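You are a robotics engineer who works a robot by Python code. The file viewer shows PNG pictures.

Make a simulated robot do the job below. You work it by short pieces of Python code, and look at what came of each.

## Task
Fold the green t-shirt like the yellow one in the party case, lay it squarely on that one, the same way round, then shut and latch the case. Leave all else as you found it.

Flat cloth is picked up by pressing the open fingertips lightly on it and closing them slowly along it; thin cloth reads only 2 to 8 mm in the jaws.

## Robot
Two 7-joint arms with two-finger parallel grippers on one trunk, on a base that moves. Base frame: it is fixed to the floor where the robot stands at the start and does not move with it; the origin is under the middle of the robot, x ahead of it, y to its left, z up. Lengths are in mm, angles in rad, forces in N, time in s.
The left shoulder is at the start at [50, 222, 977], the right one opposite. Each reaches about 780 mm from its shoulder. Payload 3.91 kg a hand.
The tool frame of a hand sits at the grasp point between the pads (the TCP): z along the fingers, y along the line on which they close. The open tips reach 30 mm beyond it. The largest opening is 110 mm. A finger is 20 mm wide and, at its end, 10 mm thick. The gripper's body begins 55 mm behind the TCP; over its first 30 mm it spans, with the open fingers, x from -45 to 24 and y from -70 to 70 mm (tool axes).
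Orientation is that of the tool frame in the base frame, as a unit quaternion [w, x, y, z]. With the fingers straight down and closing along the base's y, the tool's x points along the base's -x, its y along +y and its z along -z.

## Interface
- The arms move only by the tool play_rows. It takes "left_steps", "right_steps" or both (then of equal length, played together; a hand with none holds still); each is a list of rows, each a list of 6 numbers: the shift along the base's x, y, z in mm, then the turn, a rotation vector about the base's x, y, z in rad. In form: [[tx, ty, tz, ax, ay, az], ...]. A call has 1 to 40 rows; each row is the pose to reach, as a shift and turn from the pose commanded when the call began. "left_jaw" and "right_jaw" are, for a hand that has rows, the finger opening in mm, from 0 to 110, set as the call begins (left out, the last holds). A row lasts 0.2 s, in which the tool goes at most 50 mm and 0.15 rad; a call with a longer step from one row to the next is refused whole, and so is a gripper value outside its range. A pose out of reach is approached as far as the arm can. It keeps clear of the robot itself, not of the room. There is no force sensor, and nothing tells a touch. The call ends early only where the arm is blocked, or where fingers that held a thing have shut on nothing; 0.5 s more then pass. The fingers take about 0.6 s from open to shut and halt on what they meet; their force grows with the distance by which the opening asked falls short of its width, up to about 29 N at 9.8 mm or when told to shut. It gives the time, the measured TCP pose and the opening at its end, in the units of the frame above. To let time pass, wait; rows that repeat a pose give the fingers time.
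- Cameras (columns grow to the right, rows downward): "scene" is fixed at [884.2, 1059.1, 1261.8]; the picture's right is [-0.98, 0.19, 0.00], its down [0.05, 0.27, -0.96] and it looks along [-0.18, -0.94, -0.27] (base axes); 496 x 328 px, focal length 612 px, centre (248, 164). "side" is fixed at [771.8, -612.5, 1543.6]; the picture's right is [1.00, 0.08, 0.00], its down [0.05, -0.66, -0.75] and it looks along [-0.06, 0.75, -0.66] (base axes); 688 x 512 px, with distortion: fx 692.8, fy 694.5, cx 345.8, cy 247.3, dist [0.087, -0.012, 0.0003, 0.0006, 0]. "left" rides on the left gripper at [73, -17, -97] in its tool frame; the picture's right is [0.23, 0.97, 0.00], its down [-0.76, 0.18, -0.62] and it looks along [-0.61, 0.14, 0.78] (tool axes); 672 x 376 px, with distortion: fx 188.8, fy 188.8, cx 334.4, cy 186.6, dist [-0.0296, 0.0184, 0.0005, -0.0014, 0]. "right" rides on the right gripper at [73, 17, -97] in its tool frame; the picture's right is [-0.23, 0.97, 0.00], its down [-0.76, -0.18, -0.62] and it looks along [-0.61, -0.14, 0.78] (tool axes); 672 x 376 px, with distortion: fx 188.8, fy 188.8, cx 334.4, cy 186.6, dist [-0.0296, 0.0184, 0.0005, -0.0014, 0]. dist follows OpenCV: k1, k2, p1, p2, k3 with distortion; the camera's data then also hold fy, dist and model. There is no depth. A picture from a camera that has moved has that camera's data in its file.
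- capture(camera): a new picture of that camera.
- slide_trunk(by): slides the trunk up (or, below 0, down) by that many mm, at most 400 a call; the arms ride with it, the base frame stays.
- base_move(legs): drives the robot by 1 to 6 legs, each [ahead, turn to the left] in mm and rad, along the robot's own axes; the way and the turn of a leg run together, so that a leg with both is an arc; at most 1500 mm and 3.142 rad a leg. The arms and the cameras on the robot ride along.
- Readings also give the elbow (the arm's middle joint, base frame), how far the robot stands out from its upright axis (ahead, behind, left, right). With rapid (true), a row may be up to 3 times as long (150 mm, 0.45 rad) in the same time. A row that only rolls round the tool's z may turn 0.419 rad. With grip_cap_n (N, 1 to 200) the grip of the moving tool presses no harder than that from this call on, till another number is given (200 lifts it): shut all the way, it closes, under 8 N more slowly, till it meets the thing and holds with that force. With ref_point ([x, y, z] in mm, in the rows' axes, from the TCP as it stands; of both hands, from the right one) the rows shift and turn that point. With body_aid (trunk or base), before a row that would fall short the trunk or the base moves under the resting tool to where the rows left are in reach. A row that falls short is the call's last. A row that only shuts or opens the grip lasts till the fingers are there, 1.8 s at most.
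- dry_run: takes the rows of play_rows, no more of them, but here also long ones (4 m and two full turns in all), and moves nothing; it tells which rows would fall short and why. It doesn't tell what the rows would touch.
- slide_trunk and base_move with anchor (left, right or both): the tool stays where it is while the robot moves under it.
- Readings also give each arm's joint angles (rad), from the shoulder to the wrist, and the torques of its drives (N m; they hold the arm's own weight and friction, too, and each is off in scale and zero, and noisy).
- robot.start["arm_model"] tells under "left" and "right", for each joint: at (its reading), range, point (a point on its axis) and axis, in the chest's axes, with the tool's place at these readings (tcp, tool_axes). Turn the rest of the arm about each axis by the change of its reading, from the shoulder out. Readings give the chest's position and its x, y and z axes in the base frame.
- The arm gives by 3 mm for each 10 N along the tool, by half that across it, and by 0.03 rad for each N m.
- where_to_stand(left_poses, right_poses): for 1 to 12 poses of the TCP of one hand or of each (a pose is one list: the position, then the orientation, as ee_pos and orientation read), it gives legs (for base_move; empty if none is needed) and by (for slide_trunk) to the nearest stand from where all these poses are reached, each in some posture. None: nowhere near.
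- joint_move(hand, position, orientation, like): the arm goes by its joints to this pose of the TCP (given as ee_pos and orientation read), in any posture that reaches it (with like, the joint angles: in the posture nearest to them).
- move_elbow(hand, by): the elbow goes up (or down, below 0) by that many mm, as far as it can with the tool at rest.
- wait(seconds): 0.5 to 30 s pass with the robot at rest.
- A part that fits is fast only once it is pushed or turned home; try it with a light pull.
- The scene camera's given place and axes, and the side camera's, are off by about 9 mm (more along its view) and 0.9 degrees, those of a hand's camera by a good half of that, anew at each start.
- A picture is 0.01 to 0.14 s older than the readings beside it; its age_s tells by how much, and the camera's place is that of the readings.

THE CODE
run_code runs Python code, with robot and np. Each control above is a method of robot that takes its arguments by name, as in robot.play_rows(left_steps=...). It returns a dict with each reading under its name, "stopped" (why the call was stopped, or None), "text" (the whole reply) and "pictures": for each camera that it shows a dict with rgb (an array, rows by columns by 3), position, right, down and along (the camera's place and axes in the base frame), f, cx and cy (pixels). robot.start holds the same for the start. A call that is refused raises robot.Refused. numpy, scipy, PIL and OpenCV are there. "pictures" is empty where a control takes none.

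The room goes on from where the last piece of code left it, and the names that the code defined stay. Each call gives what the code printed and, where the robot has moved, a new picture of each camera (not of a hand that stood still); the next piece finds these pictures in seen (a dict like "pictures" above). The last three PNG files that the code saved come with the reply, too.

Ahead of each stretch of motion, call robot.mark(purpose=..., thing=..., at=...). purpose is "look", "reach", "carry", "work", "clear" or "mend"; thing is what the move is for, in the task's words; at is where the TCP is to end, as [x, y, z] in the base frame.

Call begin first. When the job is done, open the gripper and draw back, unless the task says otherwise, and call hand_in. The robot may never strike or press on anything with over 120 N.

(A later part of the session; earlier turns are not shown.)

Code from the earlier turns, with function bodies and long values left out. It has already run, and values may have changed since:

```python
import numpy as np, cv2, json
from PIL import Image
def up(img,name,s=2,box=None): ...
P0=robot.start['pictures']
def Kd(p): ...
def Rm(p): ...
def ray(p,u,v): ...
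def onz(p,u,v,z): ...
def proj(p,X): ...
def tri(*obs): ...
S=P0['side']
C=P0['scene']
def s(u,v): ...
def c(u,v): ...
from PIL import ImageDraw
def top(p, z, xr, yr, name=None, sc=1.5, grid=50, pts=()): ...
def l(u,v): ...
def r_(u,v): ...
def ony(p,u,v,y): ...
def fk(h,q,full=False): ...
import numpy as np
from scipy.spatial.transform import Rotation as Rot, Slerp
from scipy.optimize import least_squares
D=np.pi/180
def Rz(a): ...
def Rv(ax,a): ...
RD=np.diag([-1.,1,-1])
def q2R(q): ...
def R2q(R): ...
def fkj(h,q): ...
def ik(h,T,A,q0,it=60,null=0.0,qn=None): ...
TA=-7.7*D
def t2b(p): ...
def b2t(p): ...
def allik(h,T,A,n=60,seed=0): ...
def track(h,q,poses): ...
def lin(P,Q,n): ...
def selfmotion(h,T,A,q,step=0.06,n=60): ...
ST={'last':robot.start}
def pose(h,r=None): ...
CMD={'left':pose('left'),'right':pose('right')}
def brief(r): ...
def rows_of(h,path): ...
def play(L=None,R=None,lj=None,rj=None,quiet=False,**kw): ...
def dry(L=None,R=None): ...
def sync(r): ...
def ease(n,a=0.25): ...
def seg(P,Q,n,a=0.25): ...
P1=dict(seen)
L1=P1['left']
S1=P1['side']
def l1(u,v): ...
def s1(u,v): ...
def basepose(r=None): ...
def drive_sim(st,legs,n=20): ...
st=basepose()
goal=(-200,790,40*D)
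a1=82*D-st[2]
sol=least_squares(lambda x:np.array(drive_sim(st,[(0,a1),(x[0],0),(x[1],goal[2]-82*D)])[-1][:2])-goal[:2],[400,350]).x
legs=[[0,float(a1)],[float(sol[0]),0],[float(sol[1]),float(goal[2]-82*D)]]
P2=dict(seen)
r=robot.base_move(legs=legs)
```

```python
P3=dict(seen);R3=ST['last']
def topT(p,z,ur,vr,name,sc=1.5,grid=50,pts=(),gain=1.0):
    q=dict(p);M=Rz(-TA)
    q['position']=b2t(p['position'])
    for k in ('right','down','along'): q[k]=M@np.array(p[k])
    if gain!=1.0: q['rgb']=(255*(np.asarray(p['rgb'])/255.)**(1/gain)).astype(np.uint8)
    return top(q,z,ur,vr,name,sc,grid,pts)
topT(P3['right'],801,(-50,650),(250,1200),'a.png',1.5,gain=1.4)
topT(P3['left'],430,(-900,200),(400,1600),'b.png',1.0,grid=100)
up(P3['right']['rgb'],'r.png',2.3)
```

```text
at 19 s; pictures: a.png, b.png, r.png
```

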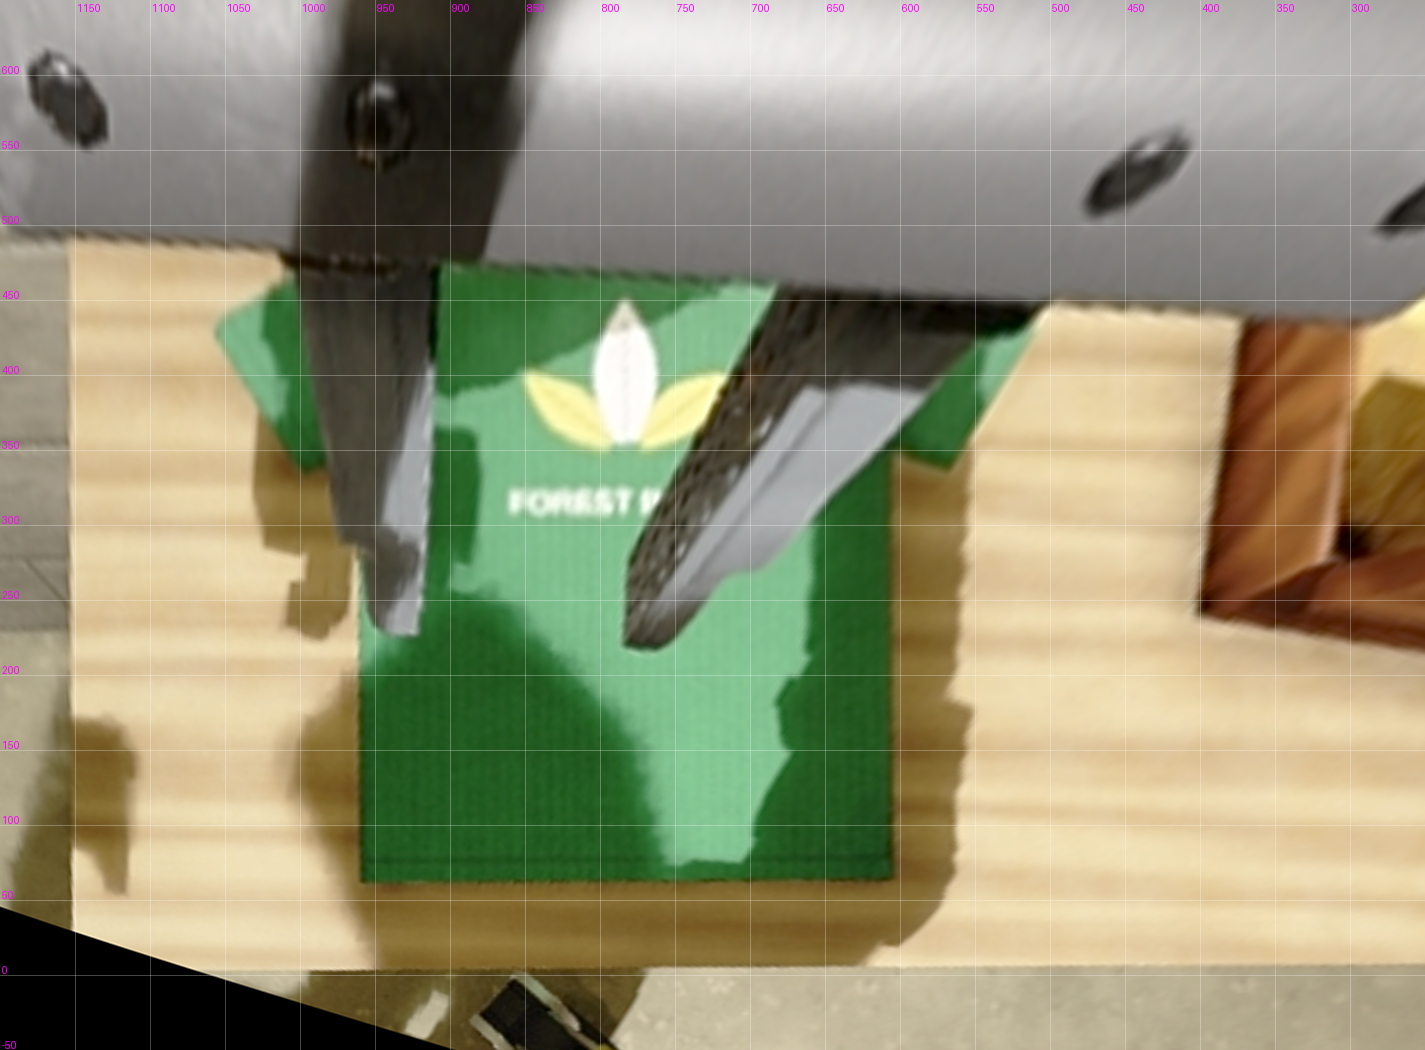

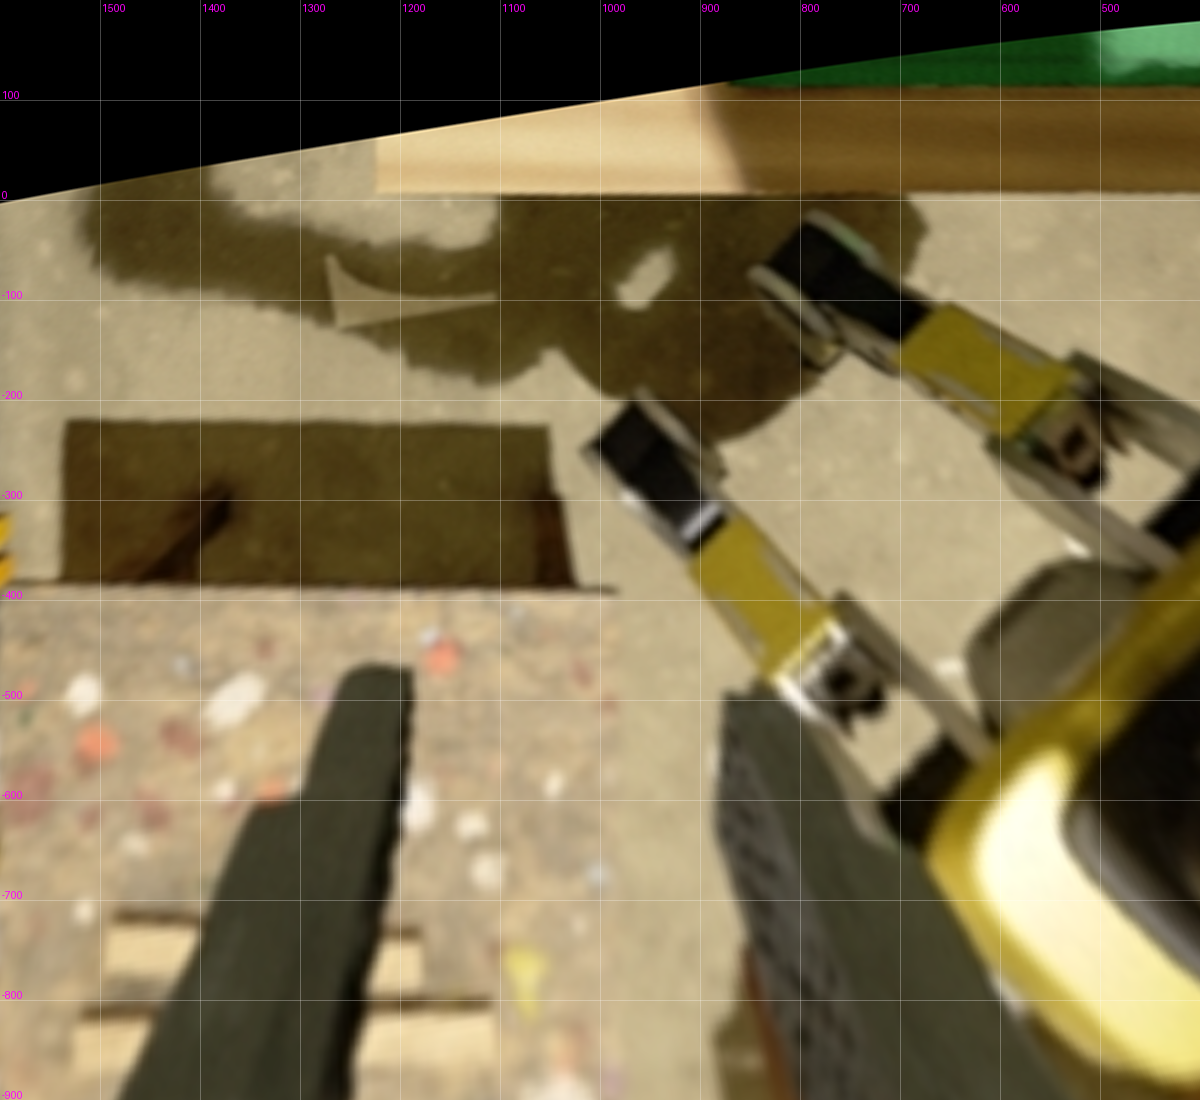

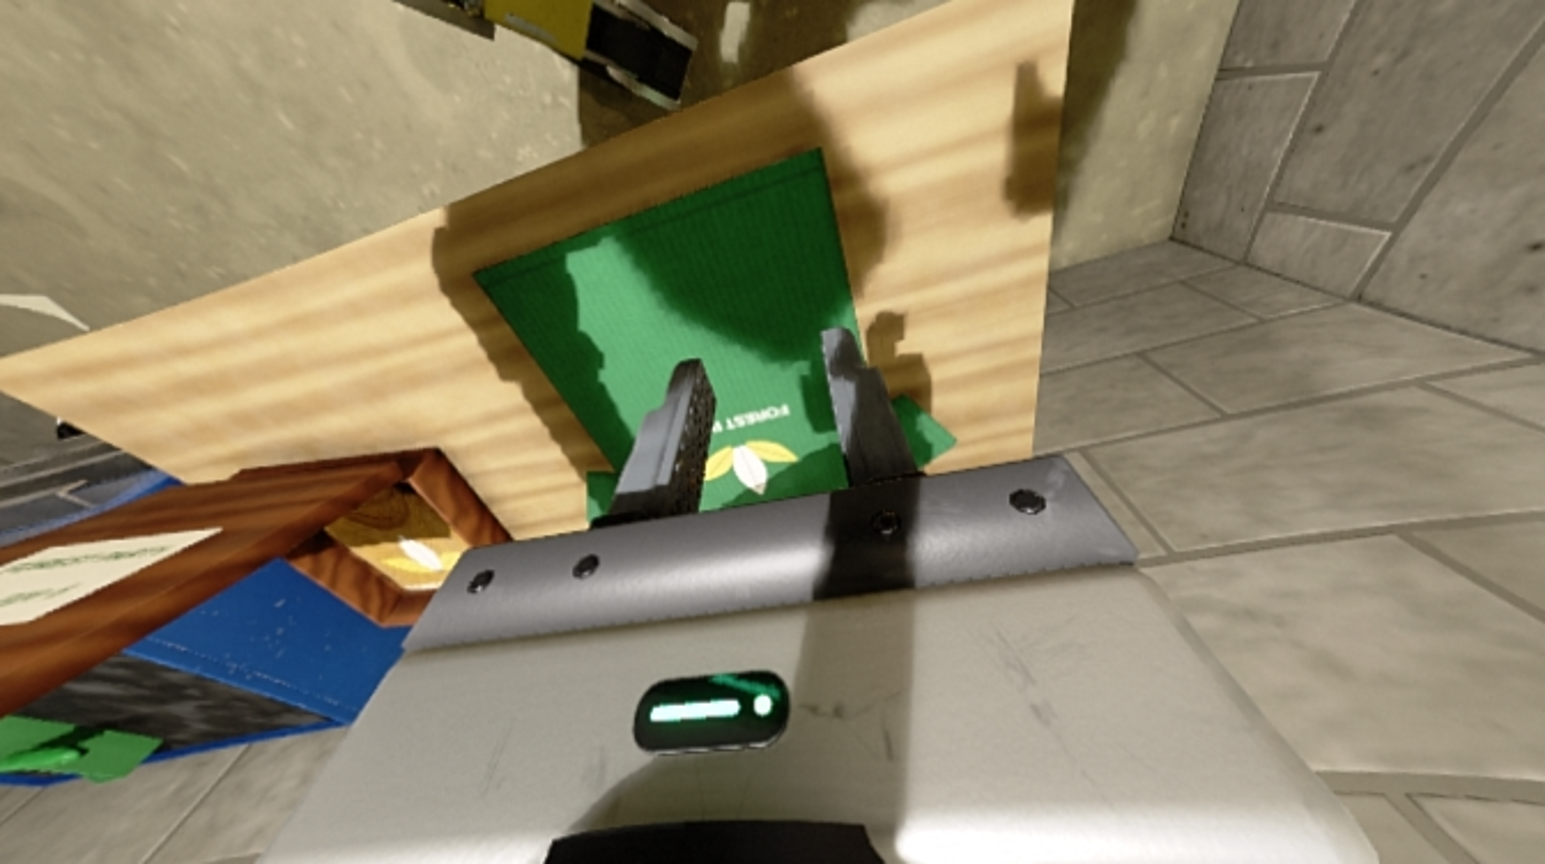

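```python
PICS={'0':P0,'1':P1,'2':P2,'3':P3}
def f23(u,v): return ((u+.5)/2.3-.5,(v+.5)/2.3-.5)
def f3(u,v): return ((u+.5)/3-.5,(v+.5)/3-.5)
OBS=[('tnr','0','left',171,74),('tnr','0','right',361,78),('tnr','0','side',*f23(203,997)),('tnr','0','scene',*f3(1080,622)),('tnr','1','right',385,112),('tnr','2','right',372,96),
('tnl','0','left',607,235),('tnl','0','side',*f23(718,96)),('tnl','2','left',80,199),('tnl','3','left',297,24),
('hemL','0','left',535,232),('hemL','0','side',*f23(727,185)),('hemL','3','right',357,64),('hemL','2','left',83,163),
('hemR','3','right',205,119),('hemR','1','left',91,125),('hemR','2','left',158,103),('hemR','3','left',586,36),
('tip','0','side',*f23(1127,326)),('tip','3','right',*f23(760,494)),
('slL2','0','side',*f23(1120,173)),('slL2','3','right',*f23(957,440)),
('slR1','0','side',*f23(955,461)),('slR1','3','right',*f23(587,472)),
('lfL','0','side',*f23(1072,281)),('lfL','3','right',*f23(798,459)),
('cFL','0','side',*f23(1289,651)),('cFL','0','scene',*f3(161,752)),
('cFR','0','side',*f23(1208,1036)),('cFR','0','scene',*f3(338,576)),('cFR','1','right',*f23(1355,567)),('cFR','2','right',529,199),
('cNL','0','side',*f23(783,525)),('cNL','0','scene',*f3(797,779)),
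('cNLb','0','scene',*f3(794,887)),('cNLb','3','right',*f23(440,448)),
('cart','0','side',*f23(452,903)),('cart','0','scene',*f3(831,388)),
('cartF','0','side',*f23(1543,1107)),('cartF','0','scene',*f3(189,392)),('cartF','1','right',*f23(1445,770)),('cartF','2','right',548,262),
('lidL','0','side',*f23(637,26)),('lidL','0','scene',*f3(987,126)),
]
def montage(obs,name,hw=10,sc=9,nc=8):
    W=(2*hw+1)*sc; I=Image.new('RGB',(nc*(W+4),((len(obs)+nc-1)//nc)*(W+4)));Dd=ImageDraw.Draw(I)
    for i,(n,k,cam,u,v) in enumerate(obs):
        im=np.asarray(PICS[k][cam]['rgb']).astype(np.uint8)
        M=np.array([[1/sc,0,u-(W-1)/2/sc],[0,1/sc,v-(W-1)/2/sc]])
        cr=cv2.warpAffine(im,M,(W,W),flags=cv2.INTER_CUBIC|cv2.WARP_INVERSE_MAP)
        cr=(255*(cr/255.)**.75).astype(np.uint8)
        x0,y0=(i%nc)*(W+4),(i//nc)*(W+4);I.paste(Image.fromarray(cr),(x0,y0))
        cx_,cy_=x0+W//2,y0+W//2
        Dd.ellipse([cx_-2,cy_-2,cx_+2,cy_+2],fill=(255,0,0));Dd.text((x0+2,y0+2),f'{i} {n} {k} {cam}',fill=(255,0,255))
    I.save(name)
montage(OBS,'m.png')
```

```text
at 19 s; pictures: m.png
```

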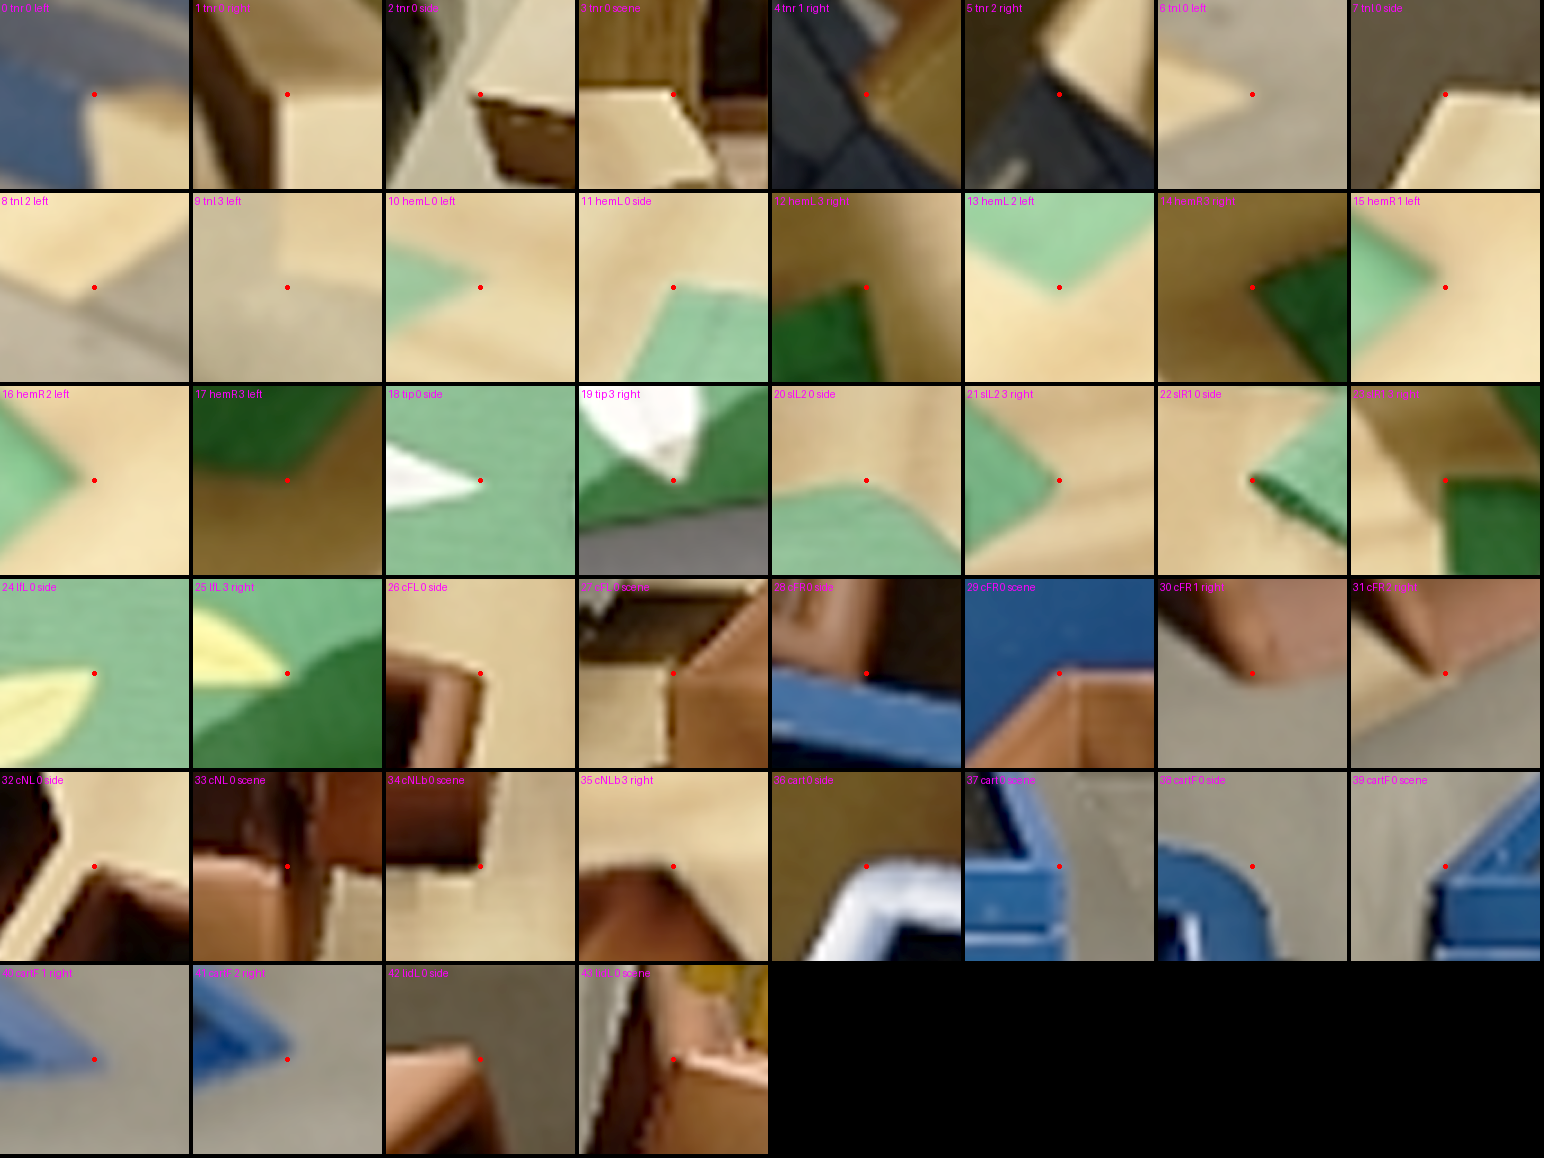

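```python
adj=[(-1.2,.3),(-1.3,.3),(-1.2,0),(-.5,-.7),(-.2,.3),(-2,-3.6),(.3,0),(0,-.3),(-2.3,2),(-1.5,-1.7),(.5,-1),(0,-.3),(-.2,-.5),(0,1.2),(-.2,-.2),(-.5,-1.3),(-1.2,-.2),(-.3,0),(.3,.4),(1,.6),(0,0),(0,.3),(-.3,-.3),(-.2,-.2),(.2,-.3),(.5,1),(.5,0),(-.7,.5),(0,0),(0,-.3),(-.3,1.2),(-.3,.6),(0,-.3),(0,0),(0,0),(-.7,-.3),(-.7,-.7),(.5,0),(1,-.5),(-1.2,1),(1.5,1),(1,-1.3),(-.5,-1),(0,-.3)]
OB=[(n,k,cm,u+a[0],v+a[1]) for (n,k,cm,u,v),a in zip(OBS,adj)]
CAMS=['left','right','side','scene']
def corr(p,x):
    R=Rm(p); q=dict(p); q['position']=np.array(p['position'])+R.T@x[:3]
    U,_,Vt=np.linalg.svd(R);R=U@Vt
    R2=Rot.from_rotvec(x[3:]).as_matrix()@R
    q['right'],q['down'],q['along']=R2; return q
def BA(OB,zc={'tnr':0,'tnl':0,'cNLb':0,'hemL':2,'hemR':2,'tip':3,'slL2':2,'slR1':2,'lfL':3},extra=None):
    names=sorted({o[0] for o in OB})
    X0=np.array([tri(*[(PICS[k][cm],u,v) for n,k,cm,u,v in OB if n==nm])[0] for nm in names])
    def res(x):
        cx={cm:x[6*i:6*i+6] for i,cm in enumerate(CAMS)};zt=x[24];X=x[25:].reshape(-1,3);out=[]
        cache={}
        for n,k,cm,u,v in OB:
            if (k,cm) not in cache: cache[k,cm]=corr(PICS[k][cm],cx[cm])
            out+=list((proj(cache[k,cm],X[names.index(n)])[0]-[u,v])/0.7)
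        for cm in CAMS:
            f=0.55 if cm in('left','right') else 1
            out+=list(cx[cm][:3]/(f*np.array([5,5,8])))+list(cx[cm][3:]/(f*0.6*D))
        for n,dz in zc.items():
            if n in names: out.append((X[names.index(n),2]-zt-dz)/1.0)
        if extra: out+=extra(cx,zt)
        return np.array(out)
    s_=least_squares(res,np.r_[np.zeros(24),800,X0.ravel()],loss='soft_l1',x_scale=np.r_[np.tile([1,1,1,.002,.002,.002],4),1,np.ones(X0.size)])
    x=s_.x;cov=np.linalg.inv(s_.jac.T@s_.jac)
    print('zt',x[24],'+-',cov[24,24]**.5,'rms px',np.sqrt(np.mean(s_.fun[:2*len(OB)]**2))*.7)
    cx={cm:x[6*i:6*i+6] for i,cm in enumerate(CAMS)}
    for cm in CAMS: print(cm,cx[cm][:3],cx[cm][3:]/D)
    return cx,x[24],{n:x[25:].reshape(-1,3)[i] for i,n in enumerate(names)},s_.fun[:2*len(OB)].reshape(-1,2)*.7
CX,ZT,XP,rr=BA(OB)
for n in XP: print(n,b2t(XP[n]))
print([(OB[i][:3],rr[i]) for i in range(len(OB)) if np.abs(rr[i]).max()>1.2])
def cal(p,cm): return corr(p,CX[cm])
def fingers(h,r,gap):
    T,A=pose(h,r);return [T+A@np.array([x,sg*(gap/2+t),30]) for sg in(1,-1) for x in(10,-10) for t in (0,10)]
I=Image.new('RGB',(1600,1000))
for j,(h,k,rd,gap) in enumerate((('left','0',robot.start,110),('right','0',robot.start,110),('left','3',R3,41.6),('right','3',R3,41.9))):
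    sc=4;x0,y0=(225,110) if h=='left' else (235,110)
    im=np.asarray(PICS[k][h]['rgb'])[y0:y0+120,x0:x0+200].astype(np.uint8)
    im=Image.fromarray((255*(im/255.)**.7).astype(np.uint8)).resize((800,480),Image.BICUBIC);Dd=ImageDraw.Draw(im)
    for col,pp in (((255,0,0),PICS[k][h]),((0,255,255),cal(PICS[k][h],h))):
        for u,v in proj(pp,fingers(h,rd,gap)):
            a,b=(u-x0+.5)*sc,(v-y0+.5)*sc;Dd.ellipse([a-2,b-2,a+2,b+2],fill=col)
    I.paste(im,((j%2)*800,(j//2)*490))
I.save('f.png')
```

```text
zt 798.5436568200917 +- 3.801795531857667 rms px 0.3280541856037407
left [ 3.71 -4.26  4.59] [-0.05  0.2   0.32]
right [ 2.43  1.33 -9.48] [-0.04  0.19 -0.38]
side [-0.17 -2.26 -3.25] [-0.3  -0.2  -0.22]
scene [ -0.71   1.84 -12.64] [0.33 0.16 0.07]
cFL [572.07 336.47 856.11]
cFR [524.55  47.46 857.62]
cNL [236.86 390.77 858.56]
cNLb [237.39 393.76 798.6 ]
cart [177.24 -29.12 967.21]
cartF [636.28 -30.56 966.6 ]
hemL [ 58.95 964.96 800.71]
hemR [ 58.98 603.1  800.72]
lfL [404.83 851.22 801.36]
lidL [ 152.76  406.28 1190.25]
slL2 [ 434.25 1062.45  800.83]
slR1 [336.12 563.12 800.68]
tip [456.85 782.17 801.29]
tnl [  -2.07 1164.67  798.26]
tnr [ -2.22   2.59 798.44]
[(('tnr', '1', 'right'), array([0.62, 1.97]))]
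at 19 s; pictures: f.png
```

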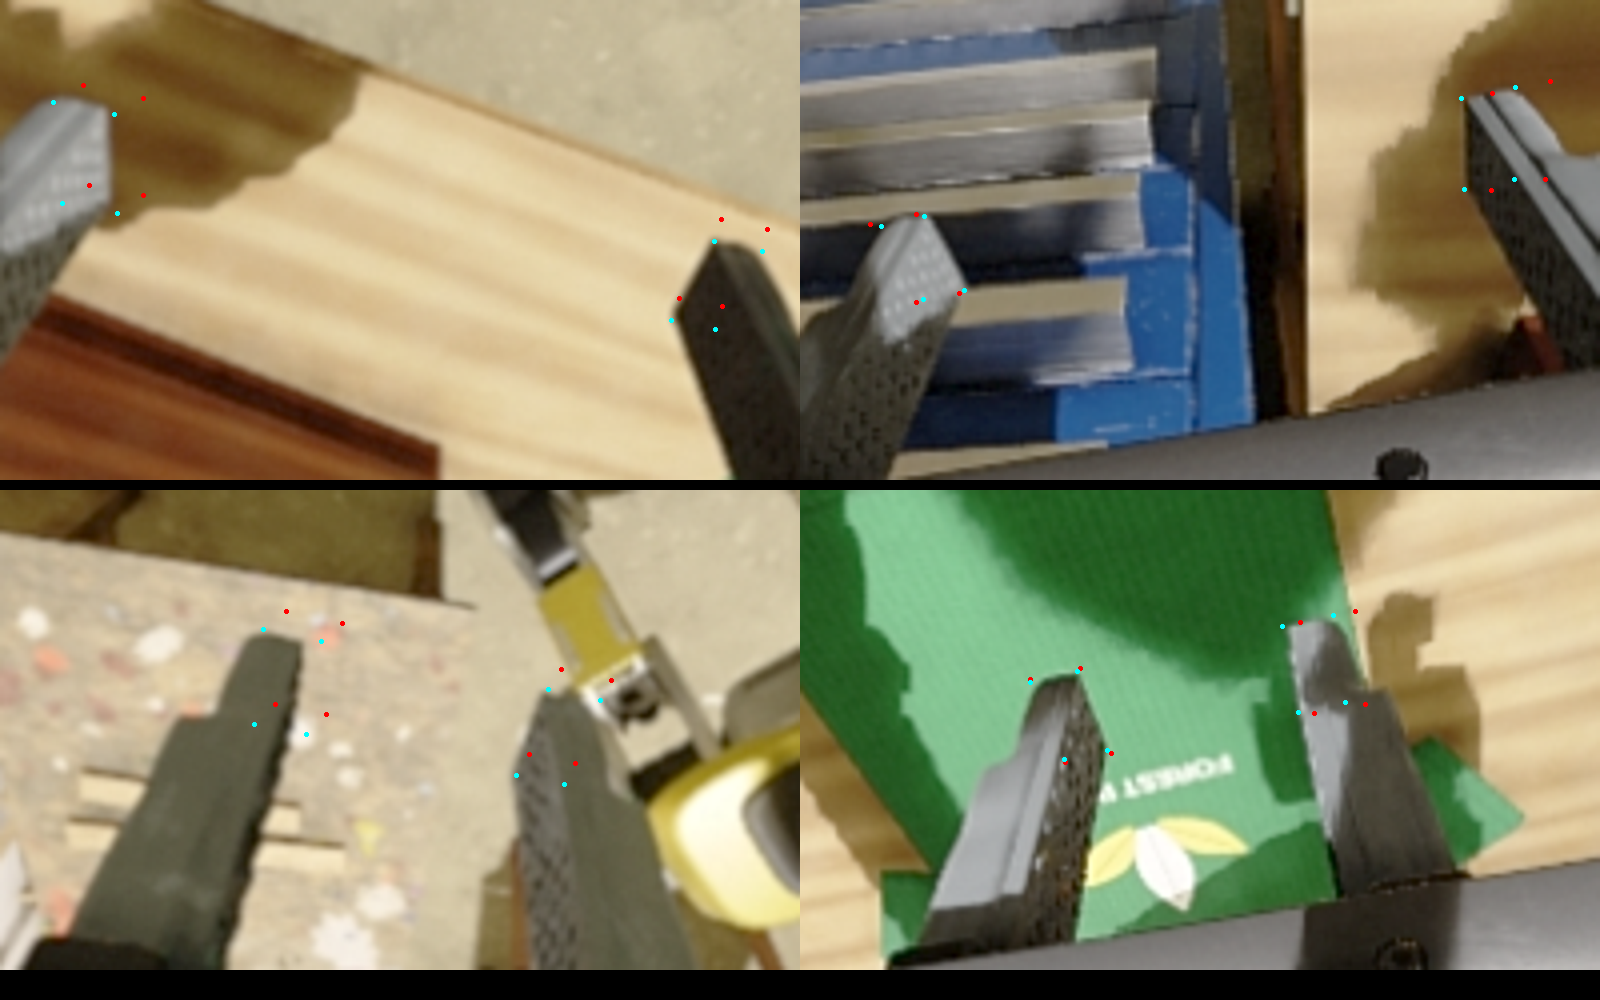

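```python
FT=[]
for h,k,rd,gap,pp in (('left','0',robot.start,109.9,[(107,108),(111,205),(716,238),(677,316)]),('left','3',R3,41.6,[(303,151),None,(551,200),(516,283)]),('right','0',robot.start,109.9,[(122,213),(166,291),(666,96),(667,187)]),('right','3',R3,41.9,[(278,183),(307,260),(488,136),(501,222)])):
    x0,y0=(225,110) if h=='left' else (235,110);T,A=pose(h,rd)
    for (sg,x),p in zip(((-1,10),(-1,-10),(1,10),(1,-10)),pp):
        if p: FT.append((h,k,T+A@np.array([x,sg*gap/2,30]),np.array([p[0]/4-.5+x0,p[1]/4-.5+y0])))
def extra(cx,zt):
    o=[]
    for h,k,X,uv in FT: o+=list((proj(corr(PICS[k][h],cx[h]),X)[0]-uv)/1.2)
    return o
CX,ZT,XP,rr=BA(OB,extra=extra)
for n in XP: print(n,b2t(XP[n]))
Sc=cal(S,'side')
G={}
for n,(u,v) in dict(t_fl=(1326,152),t_far=(1400,1070),hemL=(727,185),sideR=(745,408),armR=(975,437),slR1=(955,461),slR2=(1083,530),shR=(1190,443),neckR=(1248,382),neckL=(1249,307),shL=(1196,246),slL2=(1120,173),slL1=(1016,192),armL=(1025,216),tip=(1127,326),base=(1012,315),txt1=(975,265),txt2=(953,360)).items():
    G[n]=b2t(onz(Sc,*f23(u,v),ZT+2));print(n,G[n])
topT(Sc,ZT+2,(-20,660),(430,1180),'a.png',2.0)
yt=tri((Sc,*f23(918,776)),(cal(C,'scene'),*f3(570,724)));yb=tri((Sc,*f23(1082,826)),(cal(C,'scene'),*f3(412,726)));yc=tri((Sc,*f23(738,804)),(cal(C,'scene'),*f3(738,706)))
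print(b2t(yt[0]),b2t(yb[0]),b2t(yc[0]),yt[1],yb[1],yc[1])
topT(Sc,816,(150,660),(-40,460),'b.png',2.5,gain=1.5);
```

```text
zt 796.4885609135739 +- 1.292698795912036 rms px 0.3332317899500709
left [ 4.16 -3.4   6.58] [-0.27  0.22  0.29]
right [ 2.    1.64 -8.18] [-0.15  0.16 -0.37]
side [-0.06 -0.83 -2.37] [-0.28 -0.22 -0.19]
scene [ -1.08   2.72 -11.58] [0.37 0.17 0.03]
cFL [572.61 335.89 854.55]
cFR [525.11  47.06 855.98]
cNL [237.44 390.17 856.76]
cNLb [237.99 392.85 796.56]
cart [177.69 -29.43 965.2 ]
cartF [636.74 -31.01 964.97]
hemL [ 59.3  964.57 798.54]
hemR [ 58.86 602.52 799.09]
lfL [405.4  850.93 799.32]
lidL [ 153.14  405.67 1188.4 ]
slL2 [ 434.82 1062.37  798.77]
slR1 [336.67 562.72 798.67]
tip [457.41 781.91 799.25]
tnl [  -1.68 1164.16  795.93]
tnr [ -1.65   2.29 796.29]
t_fl [ 633.13 1147.    798.49]
t_far [630.26  88.71 798.49]
hemL [ 57.86 963.47 798.49]
sideR [161.52 598.56 798.49]
armR [348.73 597.08 798.49]
slR1 [337.4  562.69 798.49]
slR2 [440.36 498.27 798.49]
shR [514.08 622.85 798.49]
neckR [558.06 717.5  798.49]
neckL [558.88 835.39 798.49]
shL [511.45 933.84 798.49]
slL2 [ 434.7  1064.82  798.49]
slL1 [ 338.07 1006.17  798.49]
armL [351.49 960.3  798.49]
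tip [456.99 784.07 798.49]
base [358.2  782.34 798.49]
txt1 [316.09 860.53 798.49]
txt2 [317.19 702.06 798.49]
[359.6  219.51 816.4 ] [458.04 205.41 811.24] [256.08 181.04 809.65] [0.8, 0.8] [0.8, 0.8] [0.7, 0.7]
at 19 s; pictures: a.png, b.png
```

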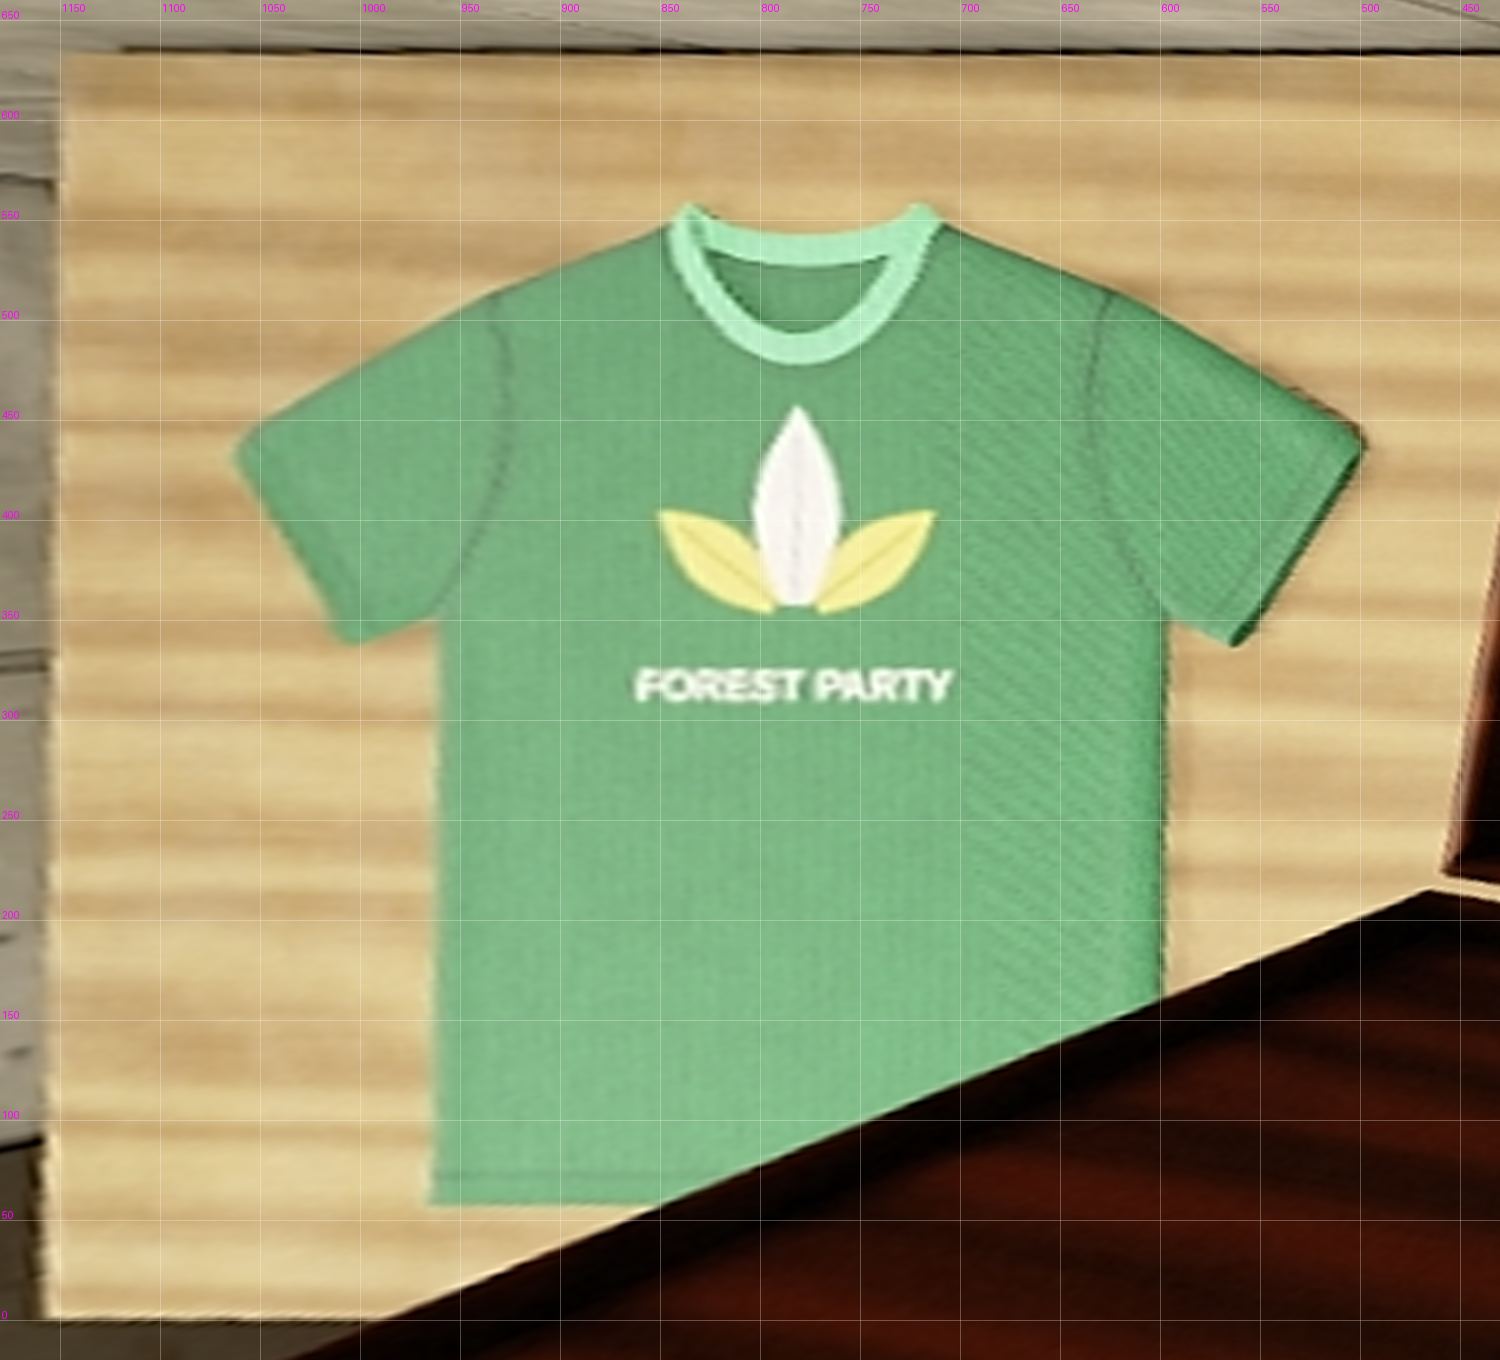

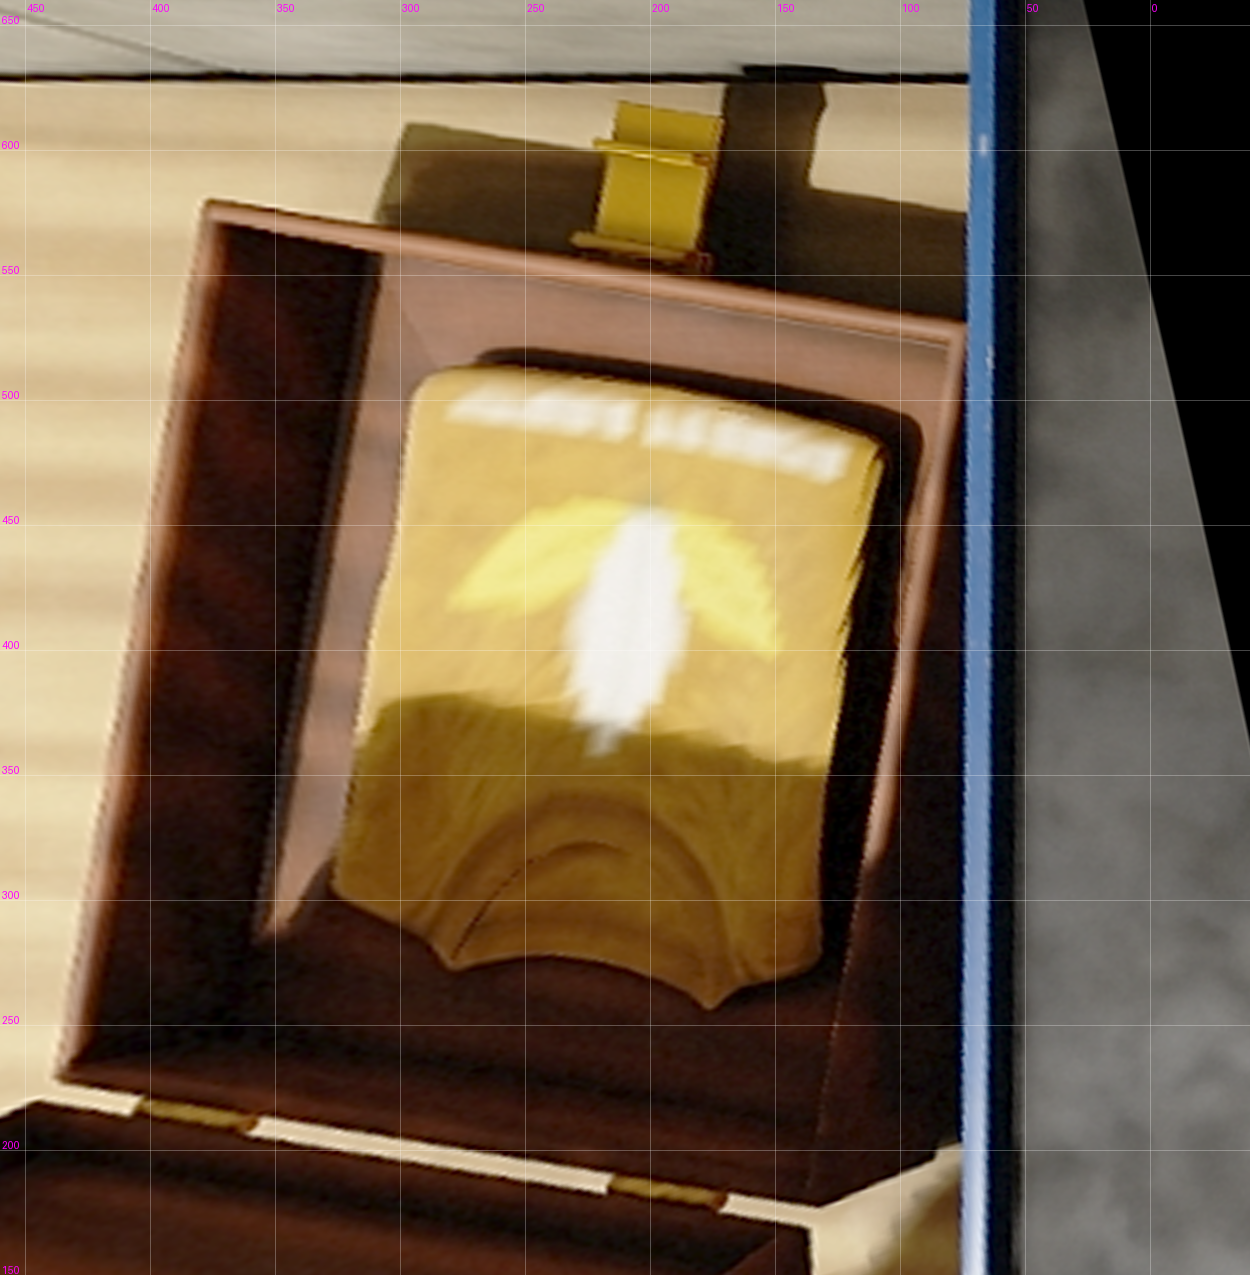

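```python
def ori(yaw,tilt=0,az=0):
    # table frame: yaw about z (deg), then lean so that the fingers point toward azimuth az by tilt (deg)
    ax=np.array([np.sin(az*D),-np.cos(az*D),0.])
    return Rv(ax,tilt*D)@Rz(yaw*D)@RD
def TP(tip,RT):
    R=Rz(TA)@RT; return t2b(tip)-30*R[:,2],R
def tipT(h,r=None):
    T,A=pose(h,r); return b2t(T+30*A[:,2])
def chest(r=None):
    r=r or ST['last']; return np.array(r['chest position']),np.array(r['chest axes']).T
def sim(h,path,q=None,ch=None,show=4):
    c0,Rc=ch or chest(); q=np.array(ST['last'][h+'_joint angles']) if q is None else q;out=[]
    for i,(T,A) in enumerate(path):
        q,e,er,p=ik(h,Rc.T@(T-c0),Rc.T@A,q)
        W=np.array([b2t(c0+Rc@x) for x in p]);out.append((q,W))
        if e>1 or er>.01 or (show and (i%show==0 or i==len(path)-1)): print(h[0],i,'e',round(e,1),round(er,3),'q',q,'elb',W[3].round(0),'wr',W[5].round(0))
    return out
ZT=796.5
VF=878.5
oR=ori(0,18,0); oL=ori(180)
gR=TP([521,VF,ZT+45],oR); gL=TP([80,VF,ZT+45],oL)
def viaz(P,Q,n,a=0.25,lead=1.0):
    # straight in plan, sinking later than it advances
    rv=Rot.from_matrix(Q[1]@P[1].T).as_rotvec();out=[]
    for k in ease(n,a):
        kk=1-(1-k)**lead if lead!=1 else k
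        p=P[0]+(Q[0]-P[0])*kk; p[2]=P[0][2]+(Q[0][2]-P[0][2])*k
        out.append((p,Rot.from_rotvec(rv*kk).as_matrix()@P[1]))
    return out
Rp=viaz(CMD['right'],gR,20,lead=1.4);Lp=viaz(CMD['left'],gL,20,lead=1.2)
sim('right',Rp+[TP([521,VF,ZT+3],oR)]);sim('left',Lp+[TP([80,VF,ZT],oL)]);dry(Lp+[TP([80,VF,ZT],oL)],Rp+[TP([521,VF,ZT+3],oR)]);
```

```text
r 0 e 0.0 0.0 q [ 2.4   0.75 -1.85  1.98 -0.91  1.63 -1.1 ] elb [ 185.  638. 1295.] wr [  87.  908. 1323.]
r 4 e 0.0 0.0 q [ 2.31  0.87 -1.96  1.91 -1.15  1.63 -1.33] elb [ 203.  616. 1259.] wr [ 167.  902. 1280.]
r 8 e 0.0 0.0 q [ 2.13  0.94 -2.08  1.64 -1.43  1.48 -1.7 ] elb [ 219.  612. 1219.] wr [ 286.  892. 1207.]
r 12 e 0.0 0.0 q [ 1.9   0.87 -2.13  1.22 -1.5   1.26 -2.  ] elb [ 231.  645. 1184.] wr [ 384.  884. 1133.]
r 16 e 0.0 0.0 q [ 1.65  0.72 -2.09  0.76 -1.42  1.09 -2.27] elb [ 233.  696. 1136.] wr [ 446.  879. 1067.]
r 20 e 0.1 0.0 q [ 1.48  0.63 -2.05  0.56 -1.37  1.   -2.36] elb [ 227.  721. 1096.] wr [ 453.  878. 1009.]
l 0 e 0.0 0.0 q [ 2.64  0.46 -2.    1.77 -0.65  1.56  0.21] elb [-368. 1143. 1364.] wr [ -88. 1074. 1378.]
l 4 e 0.0 0.0 q [ 2.57  0.33 -2.    1.83 -0.66  1.38  0.33] elb [-325. 1133. 1365.] wr [ -56. 1036. 1327.]
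l 8 e 0.0 0.0 q [ 2.45  0.05 -2.03  1.81 -0.71  1.13  0.5 ] elb [-242. 1102. 1350.] wr [  -6.  978. 1242.]
l 12 e 0.0 0.0 q [ 2.3  -0.24 -2.09  1.66 -0.76  0.97  0.62] elb [-166. 1059. 1309.] wr [  40.  925. 1157.]
l 16 e 0.0 0.0 q [ 1.95 -0.38 -2.05  1.45 -1.08  1.04  0.81] elb [-114. 1056. 1218.] wr [  74.  885. 1081.]
l 20 e 0.0 0.0 q [ 1.63 -0.38 -2.01  1.35 -1.4   1.13  0.88] elb [-103. 1068. 1136.] wr [  80.  879. 1017.]
dry: every row is in reach
at 19 s; pictures: scene, side
```

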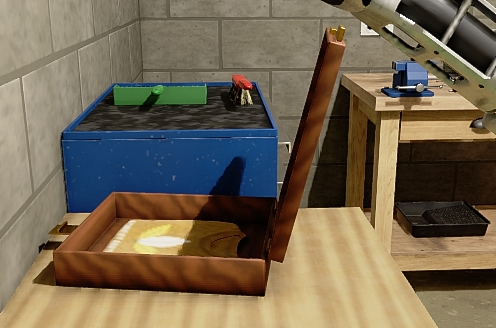

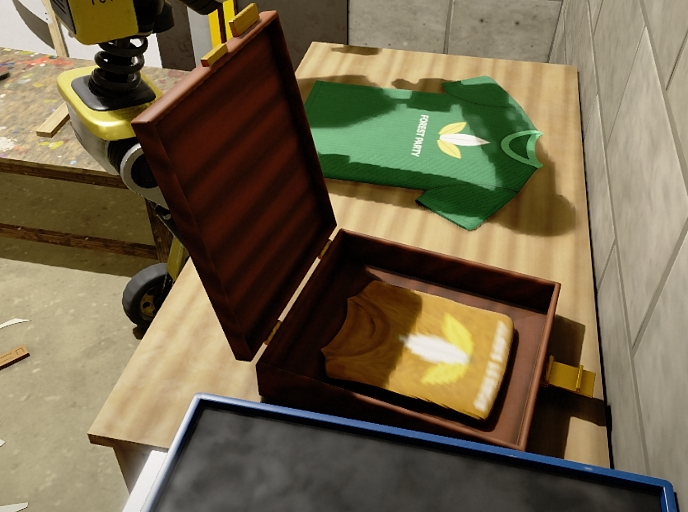

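```python
robot.mark(purpose='reach',thing='green t-shirt',at=[float(x) for x in TP([521,VF,ZT+3],oR)[0]])
r=play(Lp,Rp,lj=56,rj=56)
print(tipT('left'),tipT('right'))
```

```text
t 23.3 stopped None base [265.0, 672.9, 0.664] chest [263.2, 670.6, 1127.6] out [650.0, 290.0, 290.0, 520.0]
  left tcp(T) [ 80.2 878.3 871.3] gap 55.8 elbow(T) [-106. 1063. 1181.] q [ 1.8  -0.38 -2.    1.4  -1.24  1.12  0.85] tq [ 8.01  1.93  3.86 -1.74  0.   -0.04  0.01]
  right tcp(T) [511.5 878.5 869.9] gap 56.1 elbow(T) [ 231.  707. 1122.] q [ 1.59  0.68 -2.06  0.67 -1.41  1.06 -2.32] tq [16.25  0.11  2.49 -2.47 -0.19 -0.28  0.13]
[ 80.25 878.21 841.3 ] [520.9  878.37 841.41]
at 23 s; pictures: scene, right, left, side
```

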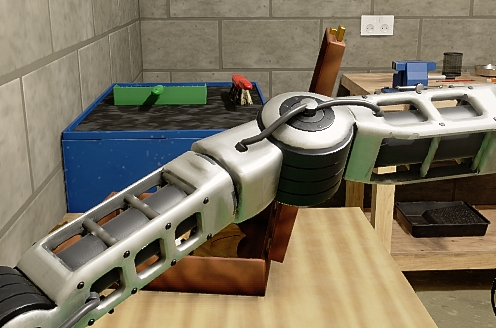

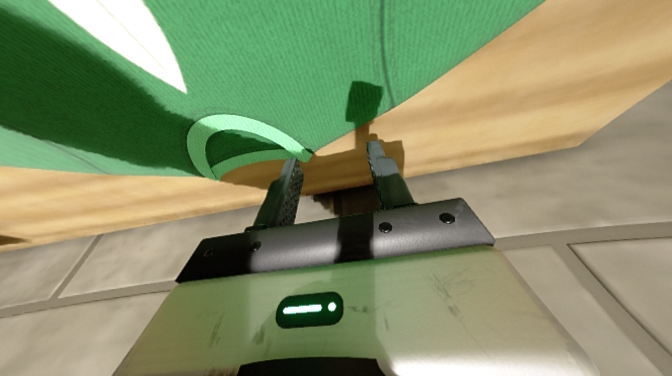

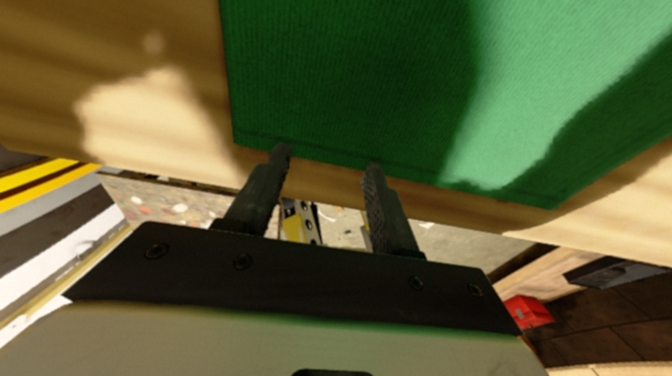

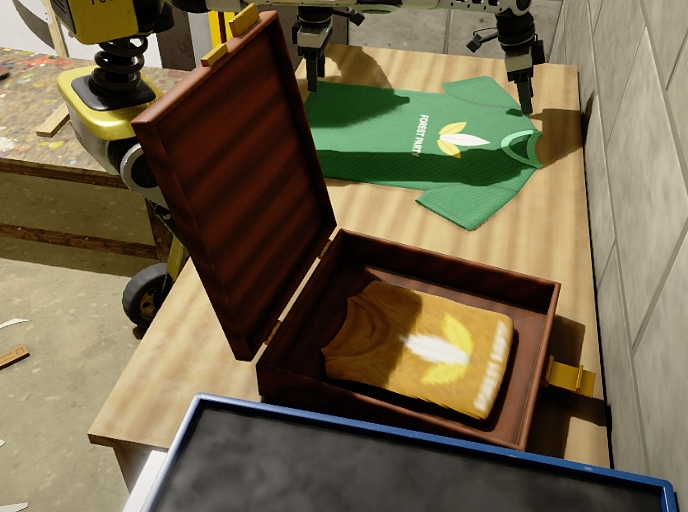

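```python
P4=dict(seen);PICS['4']=P4
def tv(cam,z,ur,vr,name,sc=2.5,P=None,**k): return topT(cal((P or seen)[cam],cam),z,ur,vr,name,sc,**k)
tv('right',ZT+2,(400,640),(660,1060),'a.png',3,pts=[(511,VF-33),(511,VF+33),(521,VF)],gain=1.3)
tv('left',ZT+2,(-10,220),(570,1020),'b.png',3,pts=[(80,VF-33),(80,VF+33)],gain=1.6)
print(b2t(onz(cal(P4['right'],'right'),186,94,ZT+2)),b2t(onz(cal(P4['left'],'left'),234,145,ZT+2)))
```

```text
[460.69 780.22 798.5 ] [ 53.74 965.93 798.5 ]
at 23 s; pictures: a.png, b.png
```

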